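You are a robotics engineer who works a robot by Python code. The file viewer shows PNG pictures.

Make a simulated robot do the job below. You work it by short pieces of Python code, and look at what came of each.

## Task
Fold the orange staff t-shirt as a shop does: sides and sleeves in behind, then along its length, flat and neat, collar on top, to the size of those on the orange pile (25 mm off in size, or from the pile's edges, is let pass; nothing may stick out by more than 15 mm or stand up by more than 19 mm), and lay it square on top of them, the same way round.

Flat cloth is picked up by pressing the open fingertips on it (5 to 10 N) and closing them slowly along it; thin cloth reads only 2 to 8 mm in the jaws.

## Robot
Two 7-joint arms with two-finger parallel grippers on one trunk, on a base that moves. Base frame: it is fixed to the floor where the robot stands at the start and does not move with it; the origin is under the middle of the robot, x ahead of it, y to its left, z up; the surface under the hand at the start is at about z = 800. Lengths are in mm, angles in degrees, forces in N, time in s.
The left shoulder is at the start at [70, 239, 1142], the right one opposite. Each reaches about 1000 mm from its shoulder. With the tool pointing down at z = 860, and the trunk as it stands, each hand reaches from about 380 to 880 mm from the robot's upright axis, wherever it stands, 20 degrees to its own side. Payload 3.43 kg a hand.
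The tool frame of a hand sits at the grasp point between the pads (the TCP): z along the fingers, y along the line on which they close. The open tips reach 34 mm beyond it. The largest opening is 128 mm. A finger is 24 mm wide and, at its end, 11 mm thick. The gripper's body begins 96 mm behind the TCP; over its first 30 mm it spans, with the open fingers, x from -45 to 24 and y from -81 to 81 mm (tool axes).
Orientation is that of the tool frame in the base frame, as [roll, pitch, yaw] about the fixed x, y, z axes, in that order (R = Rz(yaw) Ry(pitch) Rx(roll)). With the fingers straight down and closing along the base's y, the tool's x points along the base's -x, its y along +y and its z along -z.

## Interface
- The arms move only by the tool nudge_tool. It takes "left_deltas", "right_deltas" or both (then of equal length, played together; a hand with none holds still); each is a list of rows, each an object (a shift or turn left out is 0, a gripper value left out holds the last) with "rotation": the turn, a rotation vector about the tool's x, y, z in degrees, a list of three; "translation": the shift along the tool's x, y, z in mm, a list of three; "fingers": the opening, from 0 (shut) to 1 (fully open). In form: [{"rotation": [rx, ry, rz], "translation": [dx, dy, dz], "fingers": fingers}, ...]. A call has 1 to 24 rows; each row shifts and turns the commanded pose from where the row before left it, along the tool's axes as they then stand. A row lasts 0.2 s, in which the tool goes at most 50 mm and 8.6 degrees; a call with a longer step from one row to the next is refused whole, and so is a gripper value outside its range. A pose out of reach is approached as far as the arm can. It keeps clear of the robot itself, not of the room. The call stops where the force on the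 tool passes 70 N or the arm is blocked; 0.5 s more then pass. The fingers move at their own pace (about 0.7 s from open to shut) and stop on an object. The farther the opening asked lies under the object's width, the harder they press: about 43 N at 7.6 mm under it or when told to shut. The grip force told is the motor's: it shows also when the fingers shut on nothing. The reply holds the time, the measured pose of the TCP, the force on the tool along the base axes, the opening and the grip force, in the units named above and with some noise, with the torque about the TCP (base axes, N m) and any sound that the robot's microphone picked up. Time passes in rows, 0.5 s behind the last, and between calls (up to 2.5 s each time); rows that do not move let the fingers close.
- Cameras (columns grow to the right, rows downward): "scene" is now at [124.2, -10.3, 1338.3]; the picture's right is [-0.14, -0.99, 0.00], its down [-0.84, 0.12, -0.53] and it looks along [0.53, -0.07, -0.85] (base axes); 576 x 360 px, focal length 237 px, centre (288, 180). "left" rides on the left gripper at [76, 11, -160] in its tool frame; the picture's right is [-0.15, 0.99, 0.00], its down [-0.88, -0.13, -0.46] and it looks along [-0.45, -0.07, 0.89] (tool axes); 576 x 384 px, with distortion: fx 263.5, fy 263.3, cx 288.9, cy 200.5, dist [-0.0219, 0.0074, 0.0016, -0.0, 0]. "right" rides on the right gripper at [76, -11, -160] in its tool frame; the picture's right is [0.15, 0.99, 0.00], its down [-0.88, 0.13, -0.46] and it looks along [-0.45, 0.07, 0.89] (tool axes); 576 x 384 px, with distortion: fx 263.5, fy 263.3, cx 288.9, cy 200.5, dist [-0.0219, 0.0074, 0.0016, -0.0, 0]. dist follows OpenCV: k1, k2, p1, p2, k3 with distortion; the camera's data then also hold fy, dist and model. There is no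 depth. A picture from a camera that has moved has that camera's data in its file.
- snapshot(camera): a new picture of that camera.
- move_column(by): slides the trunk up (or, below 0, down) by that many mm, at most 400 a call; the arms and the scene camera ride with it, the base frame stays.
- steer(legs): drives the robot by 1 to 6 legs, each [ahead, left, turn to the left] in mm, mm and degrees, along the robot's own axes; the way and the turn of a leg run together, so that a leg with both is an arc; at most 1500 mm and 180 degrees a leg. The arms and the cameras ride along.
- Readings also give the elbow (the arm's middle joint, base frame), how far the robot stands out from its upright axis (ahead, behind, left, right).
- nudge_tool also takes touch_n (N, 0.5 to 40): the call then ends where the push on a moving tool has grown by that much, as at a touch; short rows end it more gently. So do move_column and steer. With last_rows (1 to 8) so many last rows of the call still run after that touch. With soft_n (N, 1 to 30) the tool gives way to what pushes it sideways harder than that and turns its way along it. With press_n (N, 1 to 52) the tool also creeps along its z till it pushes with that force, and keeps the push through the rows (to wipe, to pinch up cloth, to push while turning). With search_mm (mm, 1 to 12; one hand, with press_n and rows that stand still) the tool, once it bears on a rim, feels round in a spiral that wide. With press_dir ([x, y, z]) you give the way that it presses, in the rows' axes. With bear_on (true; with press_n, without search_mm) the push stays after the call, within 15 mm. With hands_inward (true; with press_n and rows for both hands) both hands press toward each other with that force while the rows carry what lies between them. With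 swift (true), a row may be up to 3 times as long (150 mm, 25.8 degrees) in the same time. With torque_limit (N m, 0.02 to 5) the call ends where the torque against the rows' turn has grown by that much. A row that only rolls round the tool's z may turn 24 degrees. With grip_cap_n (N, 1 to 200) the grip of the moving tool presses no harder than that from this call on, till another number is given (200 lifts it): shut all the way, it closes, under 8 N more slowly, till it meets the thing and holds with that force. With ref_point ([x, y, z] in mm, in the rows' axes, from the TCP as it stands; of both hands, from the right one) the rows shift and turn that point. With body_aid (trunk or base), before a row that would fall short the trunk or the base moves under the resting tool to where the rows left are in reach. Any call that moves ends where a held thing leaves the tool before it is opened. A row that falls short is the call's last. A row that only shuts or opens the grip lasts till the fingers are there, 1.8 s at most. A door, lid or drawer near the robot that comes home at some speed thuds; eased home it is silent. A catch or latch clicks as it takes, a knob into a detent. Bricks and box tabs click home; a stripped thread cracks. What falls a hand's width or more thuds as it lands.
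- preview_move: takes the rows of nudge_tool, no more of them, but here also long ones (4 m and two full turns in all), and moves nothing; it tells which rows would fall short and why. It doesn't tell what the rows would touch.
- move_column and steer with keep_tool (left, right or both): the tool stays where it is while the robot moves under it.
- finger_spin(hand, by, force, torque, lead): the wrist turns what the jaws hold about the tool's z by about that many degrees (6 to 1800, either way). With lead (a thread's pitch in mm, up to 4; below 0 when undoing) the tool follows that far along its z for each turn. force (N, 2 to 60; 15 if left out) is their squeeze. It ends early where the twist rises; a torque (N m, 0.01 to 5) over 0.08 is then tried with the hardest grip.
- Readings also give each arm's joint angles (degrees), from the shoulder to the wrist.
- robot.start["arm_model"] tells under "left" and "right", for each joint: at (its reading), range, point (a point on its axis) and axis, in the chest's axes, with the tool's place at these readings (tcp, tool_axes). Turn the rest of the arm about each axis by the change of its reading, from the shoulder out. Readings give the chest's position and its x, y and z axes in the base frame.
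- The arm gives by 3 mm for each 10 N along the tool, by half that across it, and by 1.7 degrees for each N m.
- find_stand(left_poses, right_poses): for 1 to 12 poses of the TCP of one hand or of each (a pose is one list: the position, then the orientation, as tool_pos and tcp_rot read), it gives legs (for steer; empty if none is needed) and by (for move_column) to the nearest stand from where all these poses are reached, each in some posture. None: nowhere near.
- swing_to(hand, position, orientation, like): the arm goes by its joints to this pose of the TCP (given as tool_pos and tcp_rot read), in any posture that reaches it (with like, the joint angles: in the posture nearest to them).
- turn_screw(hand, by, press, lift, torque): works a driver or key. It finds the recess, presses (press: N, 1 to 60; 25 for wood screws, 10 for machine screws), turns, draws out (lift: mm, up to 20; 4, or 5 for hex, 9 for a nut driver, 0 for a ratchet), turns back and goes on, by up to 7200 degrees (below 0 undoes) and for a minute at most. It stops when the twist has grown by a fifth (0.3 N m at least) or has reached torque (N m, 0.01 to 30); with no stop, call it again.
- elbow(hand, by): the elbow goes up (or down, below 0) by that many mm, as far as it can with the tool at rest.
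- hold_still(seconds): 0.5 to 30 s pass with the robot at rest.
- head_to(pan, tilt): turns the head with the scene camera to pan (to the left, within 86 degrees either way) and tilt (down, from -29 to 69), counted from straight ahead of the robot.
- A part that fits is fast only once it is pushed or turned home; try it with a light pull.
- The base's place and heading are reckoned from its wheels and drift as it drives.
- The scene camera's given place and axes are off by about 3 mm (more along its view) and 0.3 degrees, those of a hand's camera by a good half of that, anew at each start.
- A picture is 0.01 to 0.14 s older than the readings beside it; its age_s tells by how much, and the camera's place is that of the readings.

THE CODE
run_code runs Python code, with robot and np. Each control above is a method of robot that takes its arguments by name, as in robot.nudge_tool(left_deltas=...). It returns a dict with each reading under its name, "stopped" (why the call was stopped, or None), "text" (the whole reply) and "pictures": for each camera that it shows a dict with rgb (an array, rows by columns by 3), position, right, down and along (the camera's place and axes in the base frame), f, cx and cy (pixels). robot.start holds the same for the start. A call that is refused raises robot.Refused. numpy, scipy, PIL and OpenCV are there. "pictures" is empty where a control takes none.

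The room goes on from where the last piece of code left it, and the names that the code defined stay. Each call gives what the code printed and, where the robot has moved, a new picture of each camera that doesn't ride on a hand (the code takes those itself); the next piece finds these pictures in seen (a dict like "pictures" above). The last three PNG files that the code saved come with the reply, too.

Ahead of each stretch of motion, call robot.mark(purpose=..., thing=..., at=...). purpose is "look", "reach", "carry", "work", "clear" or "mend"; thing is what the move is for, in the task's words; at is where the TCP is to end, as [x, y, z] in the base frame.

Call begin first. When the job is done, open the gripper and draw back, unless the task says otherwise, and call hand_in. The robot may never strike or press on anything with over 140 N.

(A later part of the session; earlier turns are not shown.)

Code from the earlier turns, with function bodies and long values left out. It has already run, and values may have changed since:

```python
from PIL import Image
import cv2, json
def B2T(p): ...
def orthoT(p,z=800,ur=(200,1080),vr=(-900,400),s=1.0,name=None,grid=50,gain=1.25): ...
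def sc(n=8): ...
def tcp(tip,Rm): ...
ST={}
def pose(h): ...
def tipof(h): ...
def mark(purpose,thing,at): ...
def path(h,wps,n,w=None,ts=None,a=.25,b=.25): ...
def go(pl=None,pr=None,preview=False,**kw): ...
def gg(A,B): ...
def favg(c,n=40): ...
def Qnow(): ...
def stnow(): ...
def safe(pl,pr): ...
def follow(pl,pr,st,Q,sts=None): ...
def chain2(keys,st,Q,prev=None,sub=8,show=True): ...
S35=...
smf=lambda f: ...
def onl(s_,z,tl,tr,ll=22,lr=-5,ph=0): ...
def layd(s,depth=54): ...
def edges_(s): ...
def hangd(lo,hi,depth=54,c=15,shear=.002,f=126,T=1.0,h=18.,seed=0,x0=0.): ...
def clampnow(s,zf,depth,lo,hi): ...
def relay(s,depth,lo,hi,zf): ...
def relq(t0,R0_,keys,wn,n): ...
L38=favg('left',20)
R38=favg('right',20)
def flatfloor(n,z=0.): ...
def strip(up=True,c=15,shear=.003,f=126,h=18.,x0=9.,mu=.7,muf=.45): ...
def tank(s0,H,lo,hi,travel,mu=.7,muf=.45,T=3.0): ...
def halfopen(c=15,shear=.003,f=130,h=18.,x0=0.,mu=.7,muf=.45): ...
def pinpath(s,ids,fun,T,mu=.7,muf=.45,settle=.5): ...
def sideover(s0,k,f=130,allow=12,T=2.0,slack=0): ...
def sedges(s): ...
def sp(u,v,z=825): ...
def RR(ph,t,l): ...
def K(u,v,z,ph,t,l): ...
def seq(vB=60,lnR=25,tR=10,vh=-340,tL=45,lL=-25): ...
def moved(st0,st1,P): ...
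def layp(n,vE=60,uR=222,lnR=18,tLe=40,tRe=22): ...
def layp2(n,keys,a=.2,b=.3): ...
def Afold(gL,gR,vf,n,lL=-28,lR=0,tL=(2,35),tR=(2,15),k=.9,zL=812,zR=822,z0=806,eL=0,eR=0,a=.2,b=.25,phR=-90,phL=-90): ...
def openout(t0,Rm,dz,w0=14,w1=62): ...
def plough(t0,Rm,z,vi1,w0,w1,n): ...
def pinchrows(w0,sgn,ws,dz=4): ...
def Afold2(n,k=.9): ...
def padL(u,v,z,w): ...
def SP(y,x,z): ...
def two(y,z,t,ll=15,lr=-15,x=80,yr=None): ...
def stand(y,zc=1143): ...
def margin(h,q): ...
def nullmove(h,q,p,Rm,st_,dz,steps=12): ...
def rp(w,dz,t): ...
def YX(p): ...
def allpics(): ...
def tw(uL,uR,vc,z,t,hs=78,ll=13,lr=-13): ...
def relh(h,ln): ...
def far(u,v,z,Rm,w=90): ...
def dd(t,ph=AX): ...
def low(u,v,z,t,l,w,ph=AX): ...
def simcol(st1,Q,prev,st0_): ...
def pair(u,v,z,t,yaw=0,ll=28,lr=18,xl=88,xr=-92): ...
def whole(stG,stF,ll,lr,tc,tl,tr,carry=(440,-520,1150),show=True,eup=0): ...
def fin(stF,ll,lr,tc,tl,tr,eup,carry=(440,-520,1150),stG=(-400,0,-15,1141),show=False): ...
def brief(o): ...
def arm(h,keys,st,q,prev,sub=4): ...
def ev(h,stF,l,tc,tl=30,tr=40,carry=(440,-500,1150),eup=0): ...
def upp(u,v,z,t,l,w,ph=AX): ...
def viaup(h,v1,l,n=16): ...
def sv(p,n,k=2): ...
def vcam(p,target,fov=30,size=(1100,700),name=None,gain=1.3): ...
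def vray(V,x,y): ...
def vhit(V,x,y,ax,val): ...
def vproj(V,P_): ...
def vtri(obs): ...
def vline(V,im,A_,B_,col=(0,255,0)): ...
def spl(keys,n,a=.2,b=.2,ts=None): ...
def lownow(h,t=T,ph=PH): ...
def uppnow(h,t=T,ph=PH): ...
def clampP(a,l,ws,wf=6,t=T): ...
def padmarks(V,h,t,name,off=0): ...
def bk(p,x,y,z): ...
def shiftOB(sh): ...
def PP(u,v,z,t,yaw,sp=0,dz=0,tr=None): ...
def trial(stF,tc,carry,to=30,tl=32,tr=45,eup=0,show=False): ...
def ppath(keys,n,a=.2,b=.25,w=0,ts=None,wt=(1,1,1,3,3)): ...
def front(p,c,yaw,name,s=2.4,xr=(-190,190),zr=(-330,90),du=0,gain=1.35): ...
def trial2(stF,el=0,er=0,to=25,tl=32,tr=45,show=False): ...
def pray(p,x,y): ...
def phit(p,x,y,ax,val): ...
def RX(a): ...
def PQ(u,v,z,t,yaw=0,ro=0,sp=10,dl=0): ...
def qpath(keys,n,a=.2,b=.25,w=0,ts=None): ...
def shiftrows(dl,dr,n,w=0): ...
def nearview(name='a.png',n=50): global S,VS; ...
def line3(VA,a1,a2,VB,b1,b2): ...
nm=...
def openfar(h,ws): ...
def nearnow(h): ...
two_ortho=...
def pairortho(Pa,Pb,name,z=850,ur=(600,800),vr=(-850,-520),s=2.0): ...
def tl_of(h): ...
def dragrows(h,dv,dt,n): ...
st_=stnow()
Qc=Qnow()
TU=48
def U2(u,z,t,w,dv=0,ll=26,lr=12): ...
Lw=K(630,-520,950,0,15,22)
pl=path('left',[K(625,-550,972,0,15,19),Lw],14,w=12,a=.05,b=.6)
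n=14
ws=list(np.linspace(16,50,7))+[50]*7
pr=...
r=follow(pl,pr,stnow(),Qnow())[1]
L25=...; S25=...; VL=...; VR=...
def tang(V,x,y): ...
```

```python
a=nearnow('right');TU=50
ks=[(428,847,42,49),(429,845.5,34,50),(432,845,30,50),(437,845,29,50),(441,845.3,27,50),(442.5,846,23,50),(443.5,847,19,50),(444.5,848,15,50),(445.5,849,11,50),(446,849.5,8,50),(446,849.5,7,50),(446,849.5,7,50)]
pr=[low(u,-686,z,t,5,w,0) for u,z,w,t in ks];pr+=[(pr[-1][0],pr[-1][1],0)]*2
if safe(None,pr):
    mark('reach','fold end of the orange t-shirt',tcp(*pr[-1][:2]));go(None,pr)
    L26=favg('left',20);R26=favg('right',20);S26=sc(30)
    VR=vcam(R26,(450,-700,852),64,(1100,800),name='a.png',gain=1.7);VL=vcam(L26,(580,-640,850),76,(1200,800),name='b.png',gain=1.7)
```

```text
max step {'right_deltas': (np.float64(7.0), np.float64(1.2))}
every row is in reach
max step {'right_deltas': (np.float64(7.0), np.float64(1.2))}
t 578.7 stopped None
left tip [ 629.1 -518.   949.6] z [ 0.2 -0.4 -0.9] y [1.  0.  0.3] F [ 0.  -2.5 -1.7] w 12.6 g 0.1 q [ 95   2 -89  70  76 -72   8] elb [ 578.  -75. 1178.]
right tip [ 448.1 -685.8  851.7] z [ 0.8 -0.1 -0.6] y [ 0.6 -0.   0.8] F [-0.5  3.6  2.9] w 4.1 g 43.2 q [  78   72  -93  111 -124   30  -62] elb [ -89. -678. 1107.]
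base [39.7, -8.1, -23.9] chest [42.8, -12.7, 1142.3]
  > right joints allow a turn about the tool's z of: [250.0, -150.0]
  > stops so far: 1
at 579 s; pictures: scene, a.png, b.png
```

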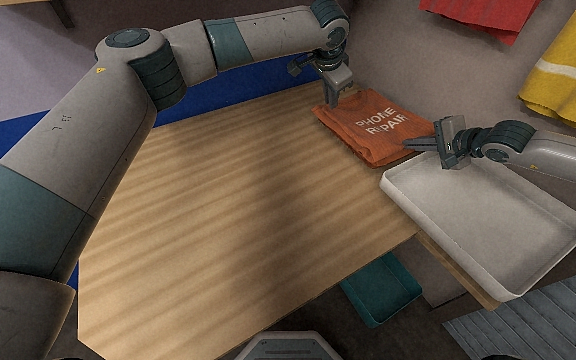

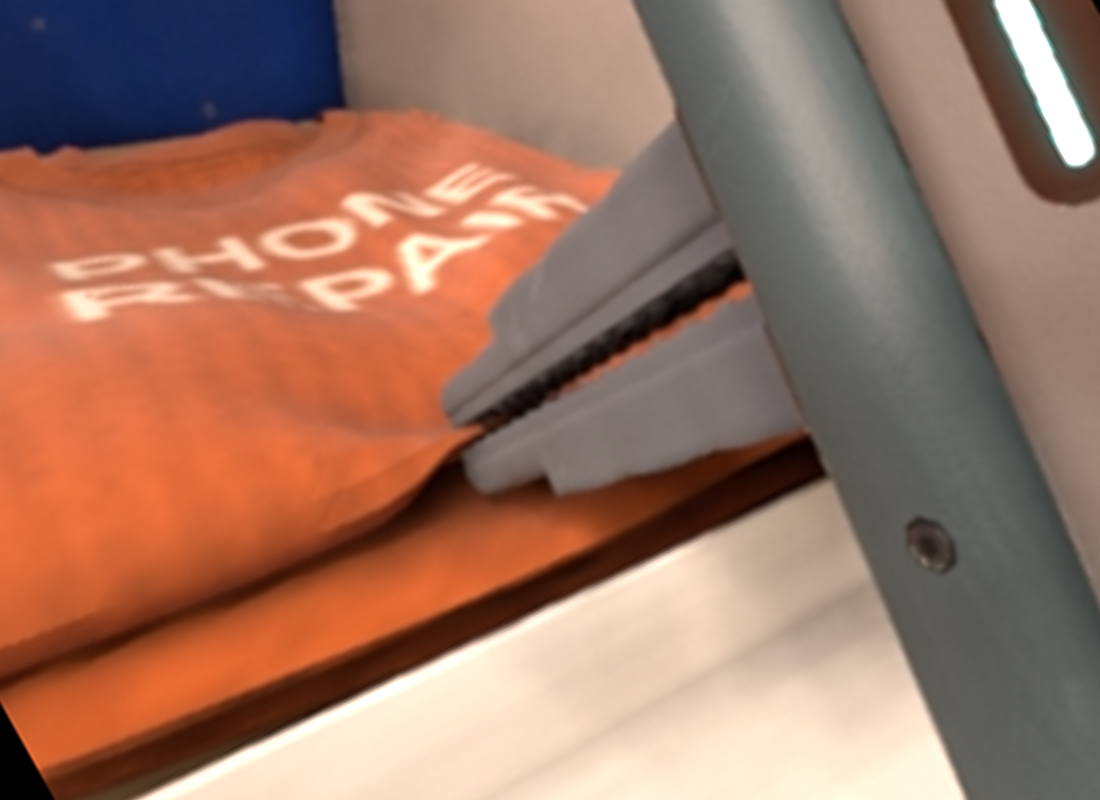

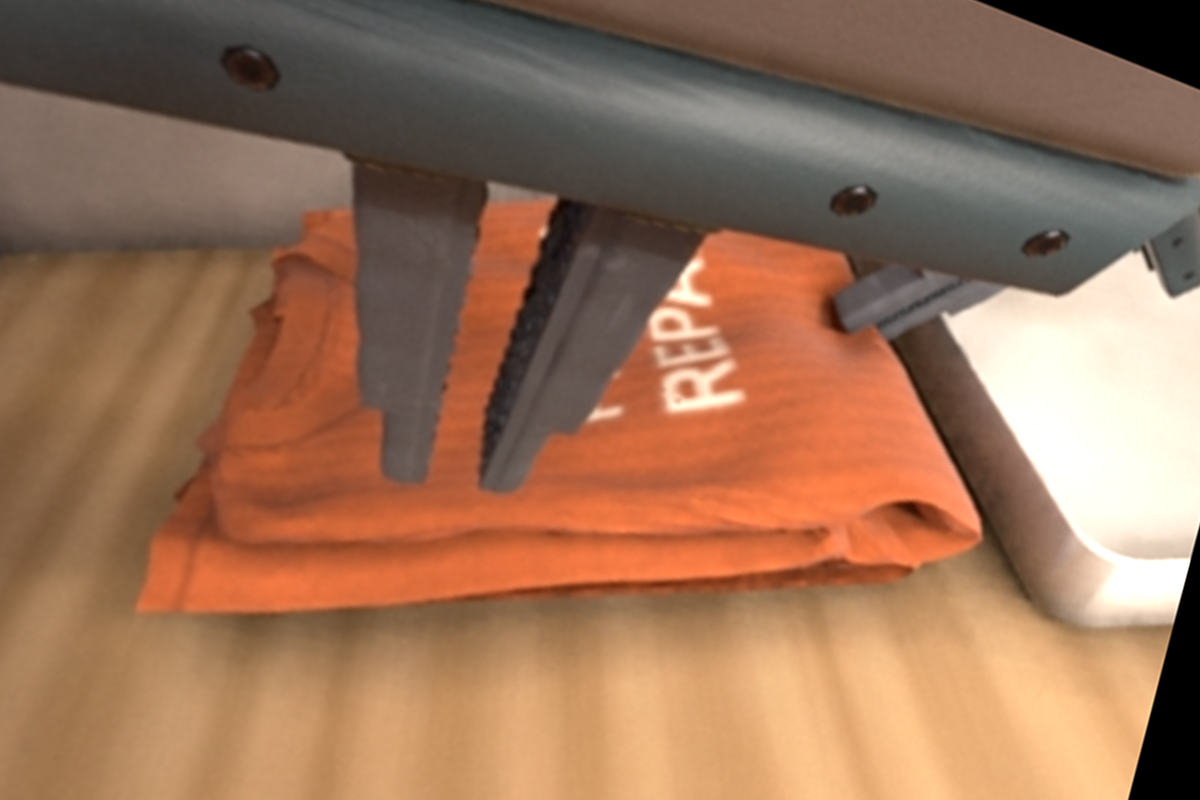

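```python
print(tipof('right').round(1),tipof('left').round(1),ST['right_width'],ST['left_width'])
print({k:v for k,v in ST.items() if 'force' in k or 'grip' in k})
S=sc(40);L=favg('left',20);R=favg('right',20)
orthoT(S,858,(360,820),(-880,-480),2.2,'a.png',gain=1.7)
sv(L,'b.png');sv(R,'c.png')
```

```text
[ 448.1 -685.8  851.7] [ 629.1 -518.   949.6] 4.1 12.6
{'left_contact_force': [0.3, -2.5, -1.7], 'left_gripper_force': 0.1, 'right_contact_force': [-0.9, 3.5, 2.9], 'right_gripper_force': 43.2, 'left_mean force': [0.14, -2.27, -1.53], 'right_mean force': [-1.0, 3.31, 2.54]}
at 579 s; pictures: a.png, b.png, c.png
```

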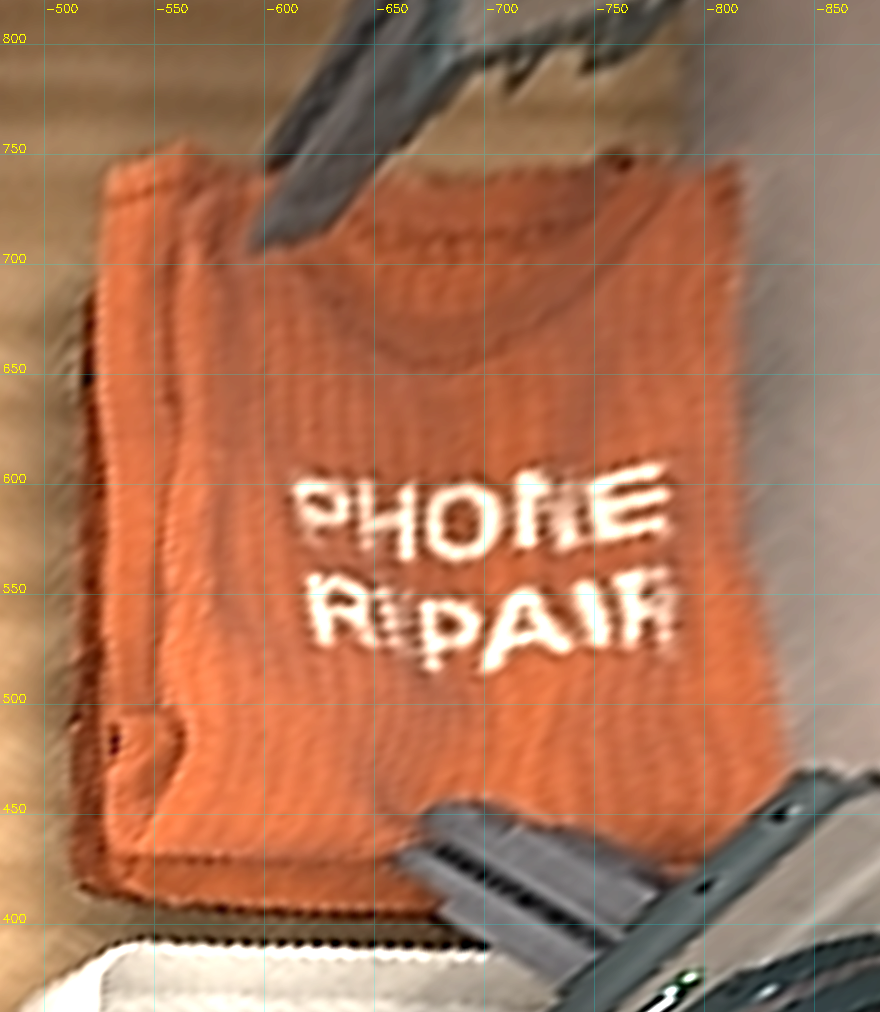

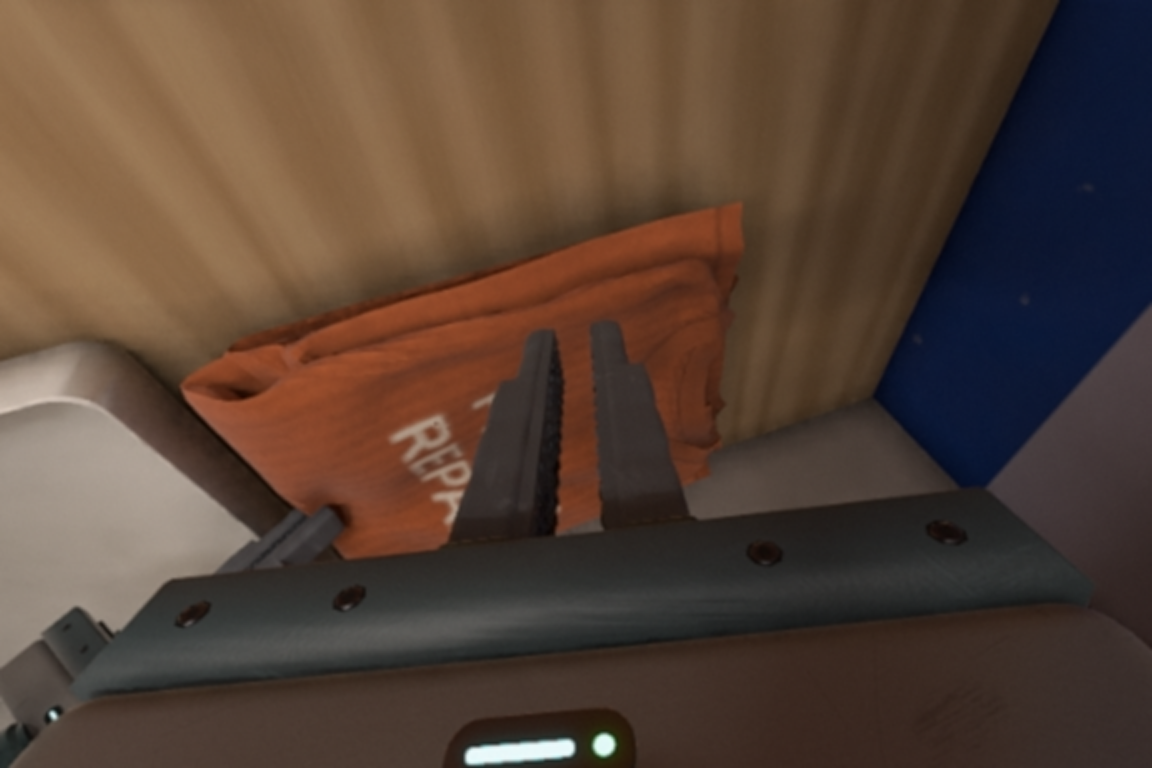

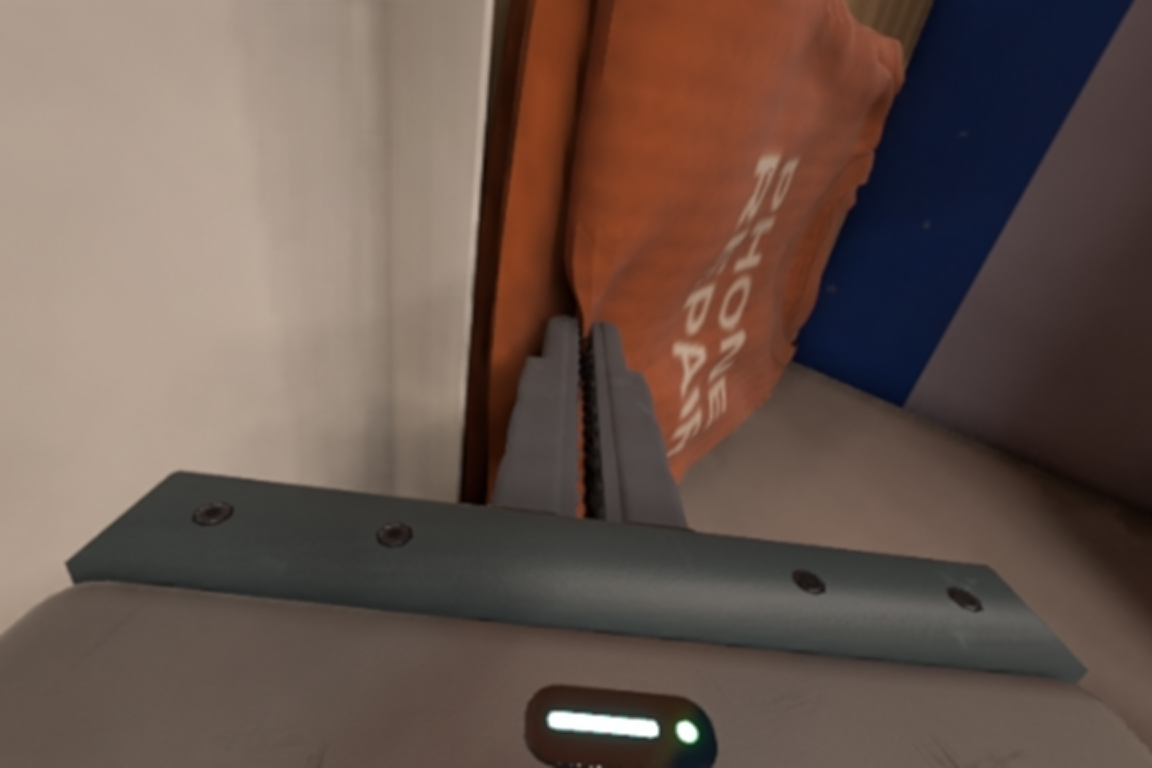

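```python
Lh=(tipof('left'),pose('left')[1])
k1=K(426,-690,857,0,37,5);k2=K(411,-693,860,0,24,5)
Q,prev,out=chain2([('a',Lh,k1),('b',Lh,k2)],stnow(),Qnow())
pr=path('right',[k1],7,w=None)
print(safe(None,pr))
L0=L;R0=R;S0=S
```

```text
a err=0 L=[94, 1, -90, 68, 76, -72, 7] eL=[576, -79, 1176] cL={} R=[85, 70, -95, 108, -108, 46, -74] eR=[-69, -681, 1126] cR={'grip-tray': 13} gg=179 ad=408
b err=0 L=[94, 1, -90, 68, 76, -72, 7] eL=[576, -79, 1176] cL={} R=[90, 66, -96, 104, -101, 61, -78] eR=[-34, -683, 1141] cR={'grip-tray': 5, 'fore-yellow': 43} gg=158 ad=375
max step {'right_deltas': (np.float64(3.5), np.float64(2.2))}
every row is in reach
True
at 579 s; pictures: scene
```

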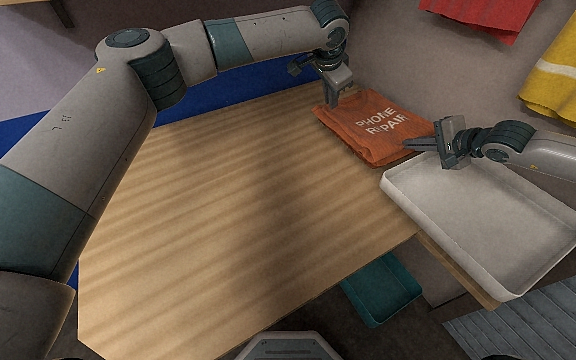

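```python
mark('work','orange staff t-shirt',tcp(*k1))
r=go(None,pr)
print(r['stopped'],tipof('right').round(1),ST['right_width'],ST['right_contact_force'])
S=sc(40);L=favg('left',20);R=favg('right',20)
two_ortho(S0,S,'a.png')
Image.fromarray(np.vstack([cv2.resize(p['rgb'][60:300,60:420],None,fx=3,fy=3,interpolation=cv2.INTER_CUBIC) for p in(L0,L)])).save('b.png')
sv(R,'c.png')
```

```text
max step {'right_deltas': (np.float64(3.5), np.float64(2.2))}
t 580.7 stopped None
left tip [ 629.2 -518.1  949.6] z [ 0.2 -0.4 -0.9] y [1.  0.  0.3] F [-0.2 -2.1 -1.5] w 12.6 g 0.1 q [ 95   2 -89  70  76 -72   8] elb [ 578.  -75. 1179.]
right tip [ 426.8 -689.6  857.3] z [ 0.6 -0.1 -0.8] y [0.8 0.  0.6] F [0.  2.9 1.3] w 4.1 g 43.0 q [  85   71  -94  109 -109   47  -73] elb [ -73. -681. 1125.]
base [39.7, -8.1, -23.9] chest [43.1, -12.7, 1142.3]
  > right joints allow a turn about the tool's z of: [250.0, -100.0]
  > stops so far: 1
None [ 426.8 -689.6  857.3] 4.1 [-0.3, 2.9, 1.3]
at 581 s; pictures: scene, a.png, b.png, c.png
```

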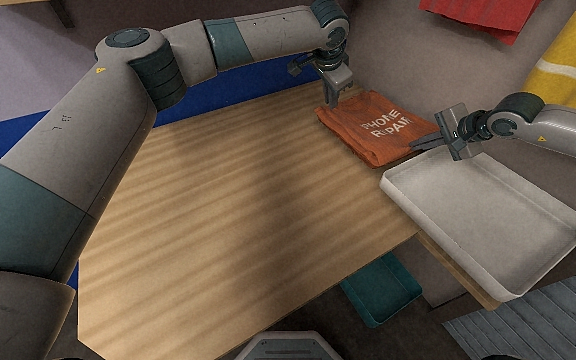

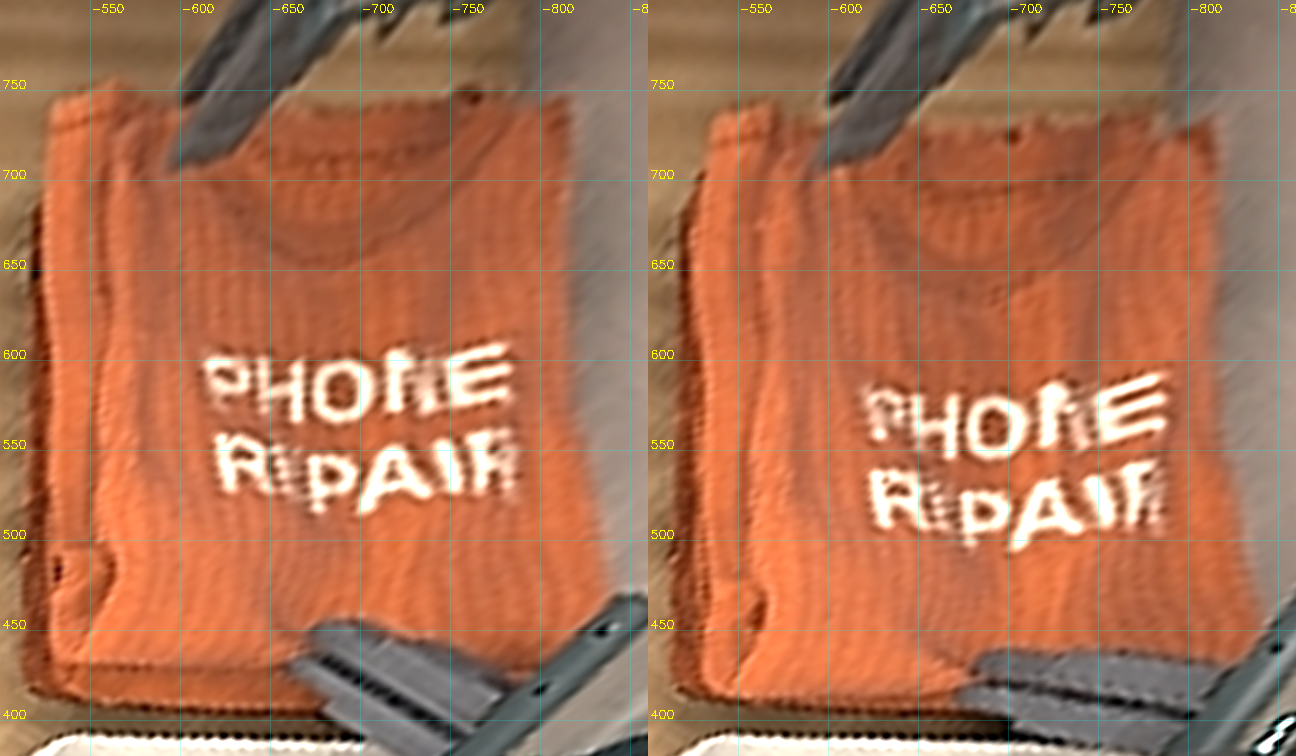

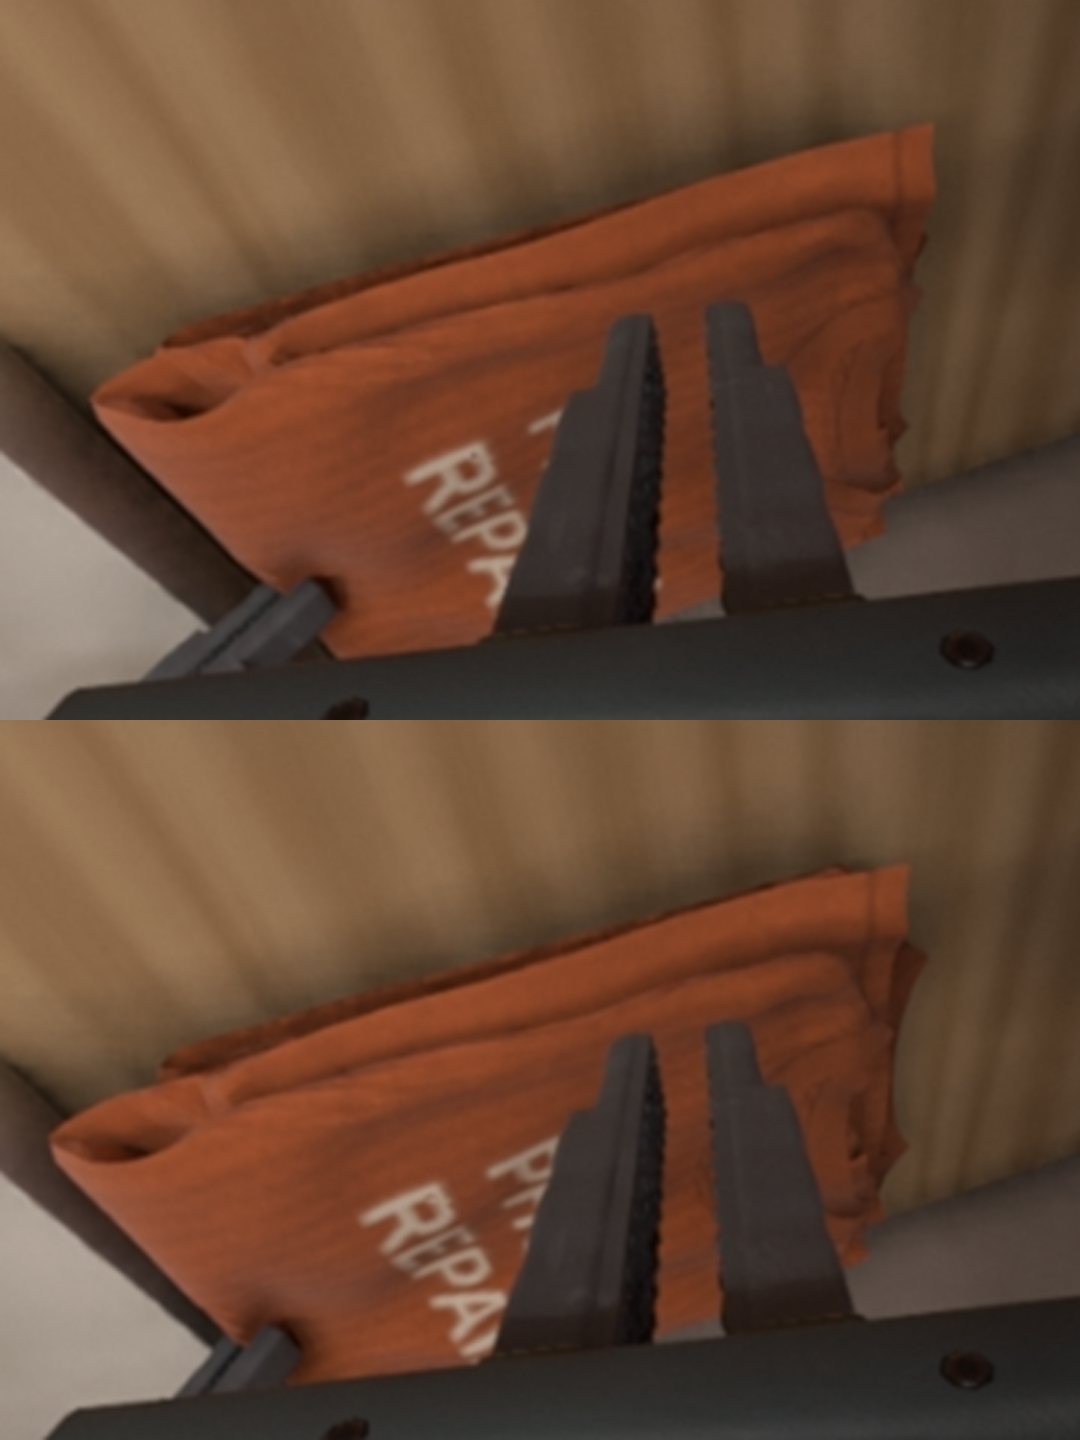

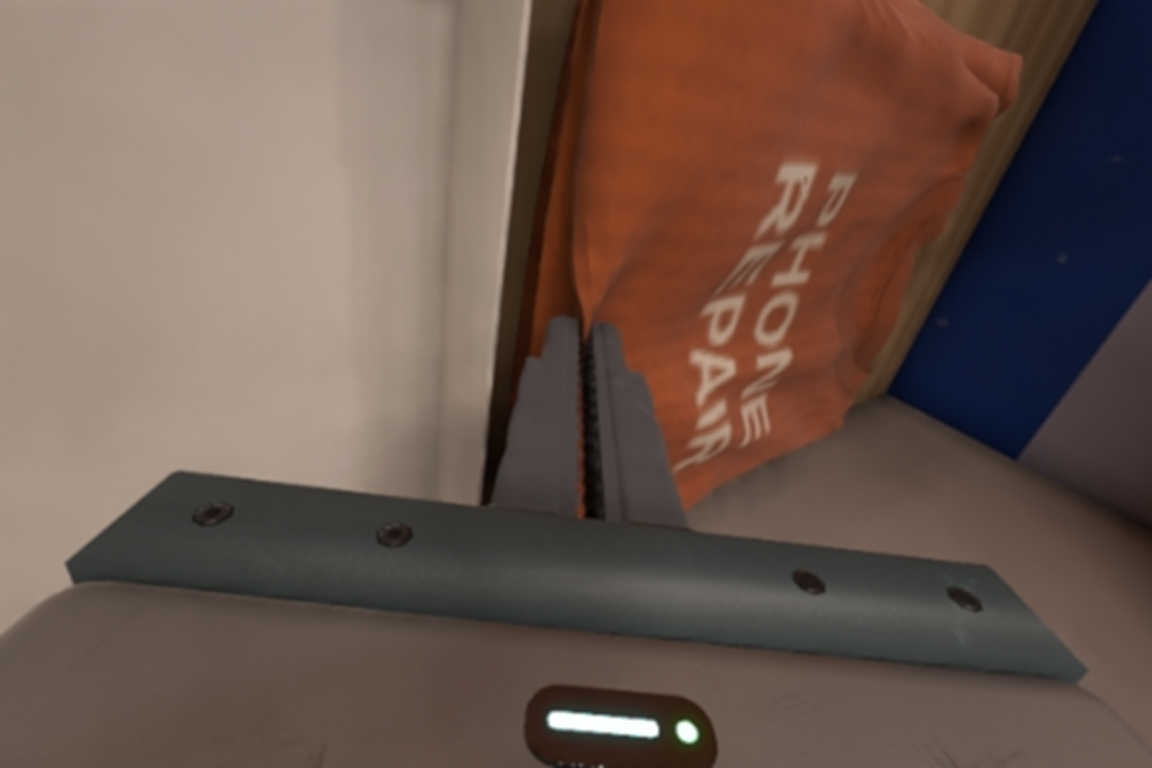

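```python
im=pairortho(L0,L,'a.png',z=845,ur=(640,800),vr=(-850,-510),s=2.0)
VL=vcam(L,(735,-600,848),40,(1200,800),'b.png',gain=1.9)
VS=vcam(S,(700,-640,848),22,(1200,800),'c.png',gain=1.7)
print(B2T(L['position']),B2T(S['position']),B2T(R['position']))
```

```text
[ 600.7 -374.9 1098.4] [ 149.7  -85.7 1348.8] [ 304.9 -597.5  999.1]
at 581 s; pictures: a.png, b.png, c.png
```

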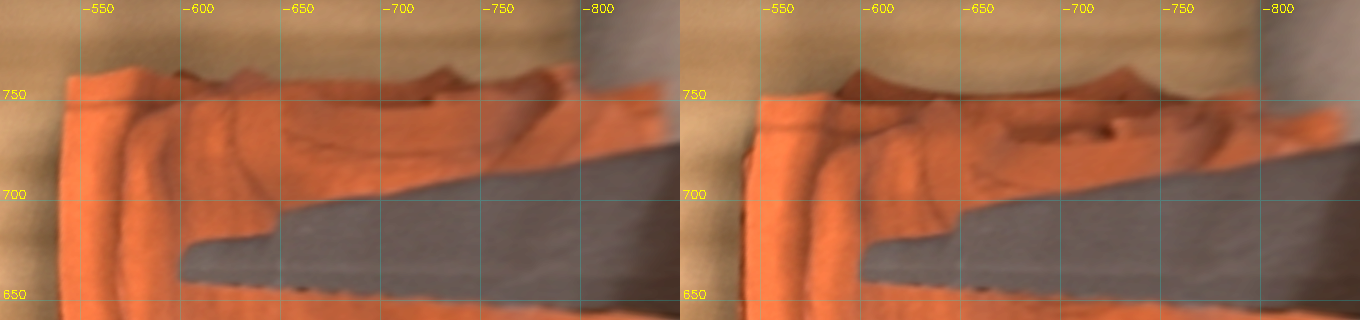

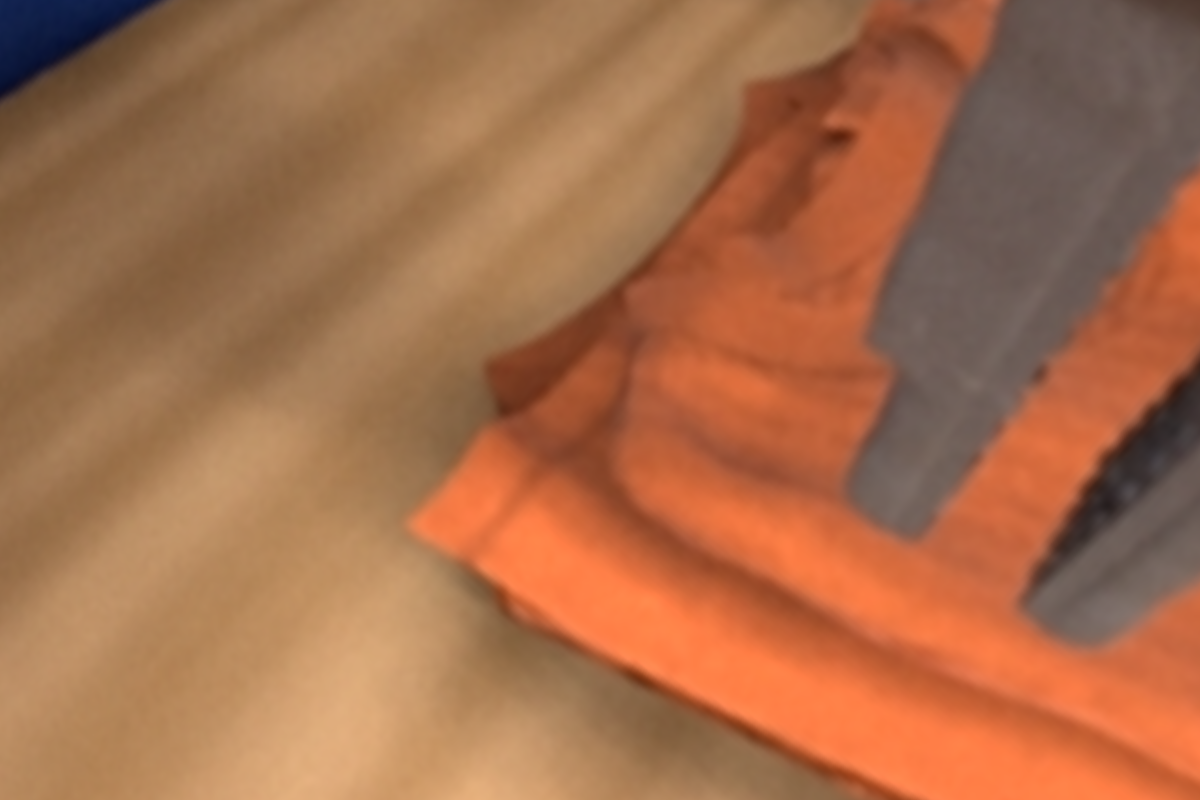

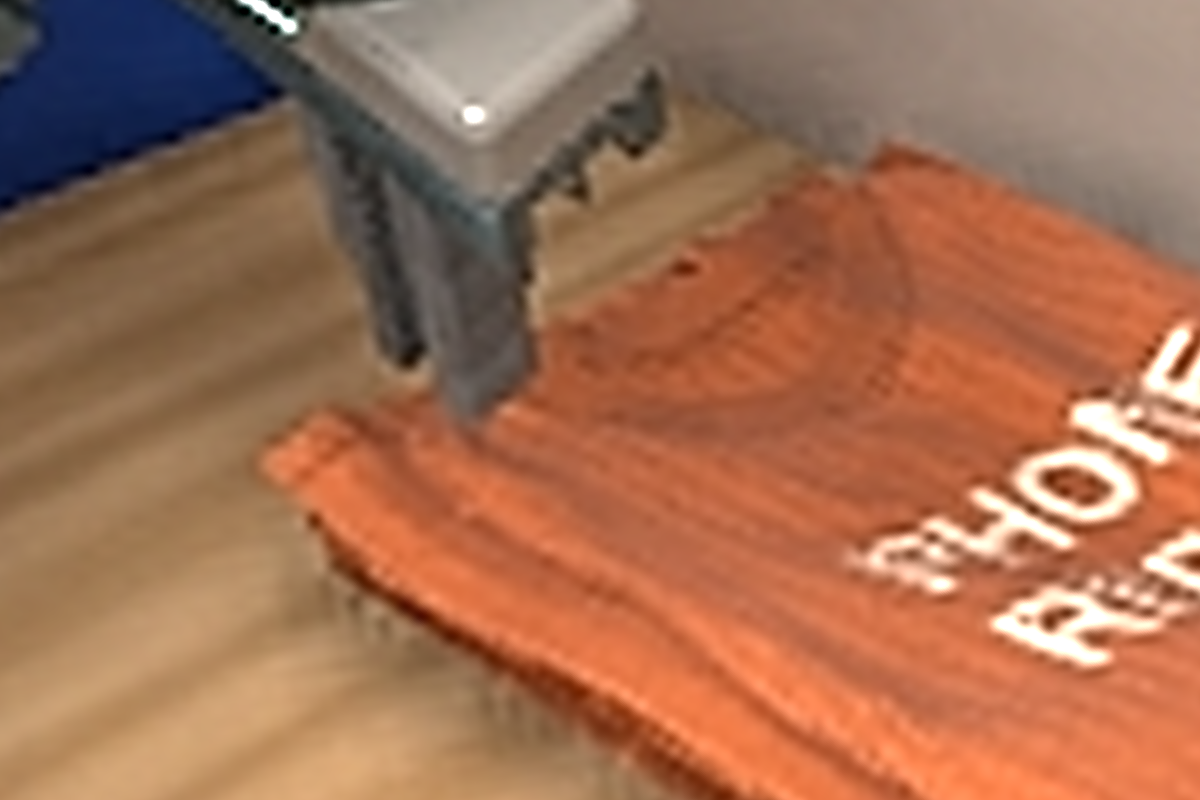

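```python
print('hem corner',vtri([(VL,408,523),(VS,258,462)]))
print('hem 2',vtri([(VL,487,428),(VS,318,408)]))
for z in(815,825,837):
    print(z,'pile sh',vhit(VL,500,600,2,z).round(),'tips',vhit(VL,485,365,2,z).round(),vhit(VL,746,85,2,z).round())
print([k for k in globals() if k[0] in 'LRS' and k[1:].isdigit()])
```

```text
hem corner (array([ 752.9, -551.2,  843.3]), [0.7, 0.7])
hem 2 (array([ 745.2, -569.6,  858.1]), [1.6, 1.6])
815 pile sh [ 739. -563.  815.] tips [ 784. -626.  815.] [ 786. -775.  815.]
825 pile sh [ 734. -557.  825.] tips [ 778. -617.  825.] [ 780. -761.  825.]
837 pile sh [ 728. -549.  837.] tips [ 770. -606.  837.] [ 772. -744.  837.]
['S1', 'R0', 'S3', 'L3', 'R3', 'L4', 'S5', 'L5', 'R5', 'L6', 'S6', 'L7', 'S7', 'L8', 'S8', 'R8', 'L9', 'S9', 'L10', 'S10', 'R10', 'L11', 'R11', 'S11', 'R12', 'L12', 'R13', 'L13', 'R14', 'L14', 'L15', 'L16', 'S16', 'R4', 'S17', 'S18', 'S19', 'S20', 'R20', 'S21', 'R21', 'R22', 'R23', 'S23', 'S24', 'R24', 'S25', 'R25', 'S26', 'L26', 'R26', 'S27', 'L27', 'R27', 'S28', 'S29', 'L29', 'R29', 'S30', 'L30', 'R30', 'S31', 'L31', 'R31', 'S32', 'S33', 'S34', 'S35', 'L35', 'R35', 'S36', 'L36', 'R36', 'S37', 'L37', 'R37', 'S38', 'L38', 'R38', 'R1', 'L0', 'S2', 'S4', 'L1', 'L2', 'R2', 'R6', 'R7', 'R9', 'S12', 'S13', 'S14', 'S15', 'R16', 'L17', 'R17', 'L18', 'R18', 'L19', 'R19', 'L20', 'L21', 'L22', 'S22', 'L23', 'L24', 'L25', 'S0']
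at 581 s; pictures: none, as the robot has not moved
```

```python
import os
print(sorted(os.listdir('.')))
names=[k for k,v in globals().items() if isinstance(v,dict) and 'rgb' in v and 'position' in v]
for k in names:
    p=globals()[k];print(k,np.round(B2T(p['position'])).astype(int).tolist(),end='; ')
```

```text
['.link', '.mark', '.new', '.shown', 'a.png', 'b.png', 'c.png', 'd.png', 'h.png', 'now.json', 'o.png', 'o2.png', 'o_left.png', 'o_right.png', 'o_scene.png', 'pics', 'printed.txt', 's.png', 's0_left.png', 's0_right.png', 's0_scene.png']
p [149, -85, 1349]; S [150, -86, 1349]; L [601, -375, 1098]; R [305, -597, 999]; S1 [-316, -48, 1351]; R0 [298, -593, 962]; SU [165, -5, 1408]; SU2 [170, -5, 1407]; SR [129, -61, 1386]; PS [106, -112, 1349]; LP [279, -214, 1335]; L3 [125, 262, 873]; R3 [68, 58, 867]; L4 [120, 262, 859]; S5 [107, -142, 1406]; L5 [808, -319, 970]; R5 [115, 30, 786]; L6 [803, -383, 962]; S6 [107, -143, 1405]; L7 [417, -271, 1255]; S7 [149, -85, 1349]; L8 [399, -373, 1224]; S8 [149, -86, 1349]; R8 [343, -589, 1275]; L9 [517, -411, 1077]; S9 [150, -86, 1349]; L10 [615, -427, 1032]; S10 [151, -86, 1350]; R10 [568, -649, 1065]; L11 [641, -434, 979]; R11 [599, -658, 1008]; S11 [151, -85, 1349]; R12 [480, -512, 997]; L12 [631, -434, 979]; R13 [479, -518, 1001]; L13 [393, -401, 1208]; R14 [479, -517, 1001]; L14 [594, -427, 1031]; L15 [587, -427, 1030]; L16 [603, -435, 980]; S16 [151, -85, 1351]; R4 [62, 42, 820]; S17 [151, -86, 1351]; S18 [151, -86, 1351]; S19 [151, -86, 1351]; S20 [151, -86, 1351]; R20 [612, -665, 997]; S21 [149, -85, 1350]; R21 [622, -662, 992]; R22 [627, -664, 988]; R23 [633, -666, 980]; S23 [150, -85, 1350]; S24 [150, -86, 1350]; R24 [446, -603, 1124]; S25 [149, -86, 1349]; R25 [298, -595, 985]; S26 [149, -86, 1349]; L26 [601, -375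, 1098]; R26 [298, -593, 962]; S27 [161, -116, 1408]; L27 [460, 273, 1055]; R27 [451, -306, 1042]; PL [159, 227, 999]; PR [129, -31, 1042]; S28 [160, -116, 1408]; S29 [162, -116, 1409]; L29 [592, 286, 1200]; R29 [603, -309, 1176]; S30 [162, -116, 1408]; L30 [589, 285, 1202]; R30 [619, -309, 1165]; S31 [161, -116, 1408]; L31 [424, 285, 991]; R31 [428, -312, 973]; pl_ [565, 57, 1278]; pr_ [410, -61, 1333]; S32 [104, -113, 1350]; PL32 [800, -98, 960]; PR32 [615, -82, 1004]; S33 [104, -113, 1348]; S34 [105, -113, 1351]; S35 [104, -112, 1349]; L35 [565, 57, 1278]; R35 [410, -61, 1333]; Rp [604, -661, 1024]; S36 [105, -116, 1348]; L36 [600, -172, 1164]; R36 [562, -355, 1196]; S37 [103, -116, 1348]; L37 [360, -170, 955]; R37 [316, -356, 984]; S38 [104, -115, 1349]; L38 [721, -56, 1099]; R38 [436, -464, 1139]; PSf [-150, 20, 1348]; R1 [44, 56, 854]; L0 [601, -375, 1098]; S2 [-315, -48, 1349]; PS1 [42, 137, 1349]; Lp [635, -435, 995]; L1 [95, 303, 856]; L2 [134, 259, 845]; R2 [85, 56, 844]; R6 [61, 51, 866]; R7 [374, -494, 1286]; R9 [459, -628, 1125]; S12 [151, -85, 1349]; S13 [149, -86, 1349]; S14 [151, -86, 1349]; Sx [151, -86, 1349]; Lx [594, -427, 1031]; S15 [151, -86, 1350]; R16 [570, -662, 1009]; L17 [635, -435, 995]; R17 [604, -661, 1024]; L18 [640, -454, 989]; R18 [615, -660, 987]; L19 [653, -448, 987]; R19 [628, -660, 986]; L20 [638, -461, 998]; L21 [645, -454, 993]; L22 [651, -449, 990]; S22 [150, -85, 1350]; L23 [662, -448, 986]; L24 [588, -469, 1146]; L25 [600, -376, 1099]; S0 [149, -86, 1349];
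at 581 s; pictures: none, as the robot has not moved
```

```python
ims=[]
for p_ in (S35,L38,R38):
    orthoT(p_,837,(380,820),(-880,-500),1.3,'t1.png',gain=1.9);ims.append(np.array(Image.open('t1.png')))
os.remove('t1.png')
Image.fromarray(np.hstack(ims)).save('a.png')
print(os.listdir('pics')[-10:],len(os.listdir('pics')))
```

```text
['501_left.png', '3004_scene.json', '4309_right.png', '793_scene.json', '6360_scene.json', '4606_scene.json', '1469_left.png', '5875_scene.json', '3529_left.png', '671_scene.png'] 12662
at 581 s; pictures: a.png
```

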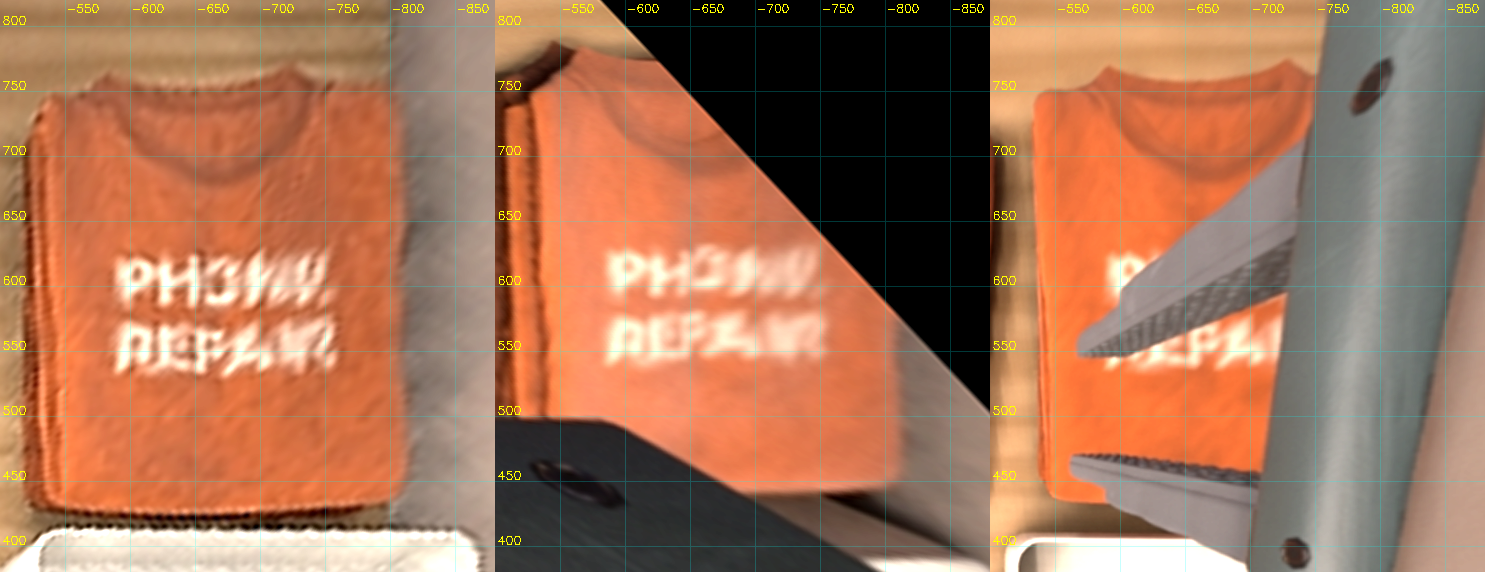

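```python
k2=K(411,-692,863,0,25,5)
Q,prev,out=chain2([('b',Lh,k2)],stnow(),Qnow())
pr=path('right',[k2],6,w=None)
L1=L;R1=R;S1=S
if safe(None,pr):
    mark('work','orange staff t-shirt',tcp(*k2))
    r=go(None,pr)
    S=sc(40);L=favg('left',20);R=favg('right',20)
    two_ortho(S1,S,'a.png')
    Image.fromarray(np.vstack([cv2.resize(p['rgb'][60:300,60:420],None,fx=3,fy=3,interpolation=cv2.INTER_CUBIC) for p in(L1,L)])).save('b.png')
    sv(R,'c.png')
```

```text
Traceback (most recent call last):
  File "code177", line 7, in K
    def K(u,v,z,ph,t,l): return (np.array([u,v,z],float),RR(ph,t,l))
                                                         ~~^^^^^^^^
  File "code177", line 6, in RR
    def RR(ph,t,l): return Rz(ph)@op(t,l)
                                  ~~^^^^^
  File "code24", line 2, in op
    def op(t,lean): return ori(-90,t)@Ry(-lean)
                           ~~~^^^^^^^
  File "code7", line 5, in ori
    return Rx(lv)@Ry(-lu)@Rz(yaw)@R0
           ~~~~~~~~~~~~~~~~~~~~~~^~~
ValueError: matmul: Input operand 1 does not have enough dimensions (has 0, gufunc core with signature (n?,k),(k,m?)->(n?,m?) requires 1)
at 581 s; pictures: none, as the robot has not moved
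```

```python
Rpic0=R0
R0=np.diag([-1.,1,-1])
print(np.abs(RR(0,37,5)-k1[1]).max())
import types
used=set()
for k,f in list(globals().items()):
    if isinstance(f,types.FunctionType):
        def nm(c):
            s=set(c.co_names)
            for x in c.co_consts:
                if isinstance(x,types.CodeType): s|=nm(x)
            return s
        used|={n for n in nm(f.__code__) if n in globals() and not isinstance(globals()[n],(types.FunctionType,types.ModuleType,type))}
print(sorted(used))
```

```text
0.0
['AM', 'AX', 'BHI', 'BLO', 'D', 'DD', 'DL', 'DP', 'E0', 'GE', 'GP', 'KNOW', 'LL', 'LR', 'Lp', 'O0', 'OB', 'OB_old', 'OHI', 'OLO', 'P0', 'PG', 'PH', 'PH0', 'PSf', 'Pn', 'Q0', 'QG', 'Qc', 'R0', 'RGR', 'RG_', 'RLp', 'RT', 'Rp', 'S', 'ST', 'T', 'TIP', 'V', 'VL', 'VR', 'VS', 'X', 'XS', 'ZF', '_AMc', 'c0', 'c_', 'dA', 'fw', 'h', 'ln', 'n', 'names_', 'near', 'now', 'offL', 'offR', 'r_', 'robot', 's12', 'st0', 'stG', 'st_', 'x']
at 581 s; pictures: none, as the robot has not moved
```

```python
k2=K(411,-692,863,0,25,5)
Q,prev,out=chain2([('b',Lh,k2)],stnow(),Qnow())
pr=path('right',[k2],6,w=None)
La,Ra,Sa=L,R,S
if safe(None,pr):
    mark('work','orange staff t-shirt',tcp(*k2))
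    r=go(None,pr)
    S=sc(40);L=favg('left',20);R=favg('right',20)
    two_ortho(Sa,S,'a.png')
    Image.fromarray(np.vstack([cv2.resize(p['rgb'][60:300,60:420],None,fx=3,fy=3,interpolation=cv2.INTER_CUBIC) for p in(La,L)])).save('b.png')
    sv(R,'c.png')
```

```text
b err=0 L=[94, 1, -90, 68, 76, -72, 7] eL=[576, -79, 1176] cL={} R=[89, 66, -95, 105, -101, 61, -78] eR=[-39, -683, 1139] cR={'grip-tray': 8, 'fore-yellow': 44} gg=159 ad=377
max step {'right_deltas': (np.float64(2.8), np.float64(2.4))}
every row is in reach
max step {'right_deltas': (np.float64(2.8), np.float64(2.4))}
t 582.5 stopped None
left tip [ 629.1 -518.1  949.7] z [ 0.2 -0.4 -0.9] y [1.  0.  0.3] F [ 0.3 -1.8 -1.4] w 12.6 g 0.1 q [ 95   2 -89  70  76 -72   8] elb [ 578.  -75. 1179.]
right tip [ 410.7 -692.1  862.6] z [ 0.4 -0.1 -0.9] y [ 0.9 -0.   0.4] F [0.9 2.4 2.3] w 3.7 g 43.3 q [  90   67  -94  106 -102   61  -77] elb [ -44. -684. 1138.]
base [39.7, -8.1, -23.9] chest [43.1, -12.8, 1142.3]
  > right joints allow a turn about the tool's z of: [250.0, -90.0]
  > stops so far: 1
at 583 s; pictures: scene, a.png, b.png, c.png
```

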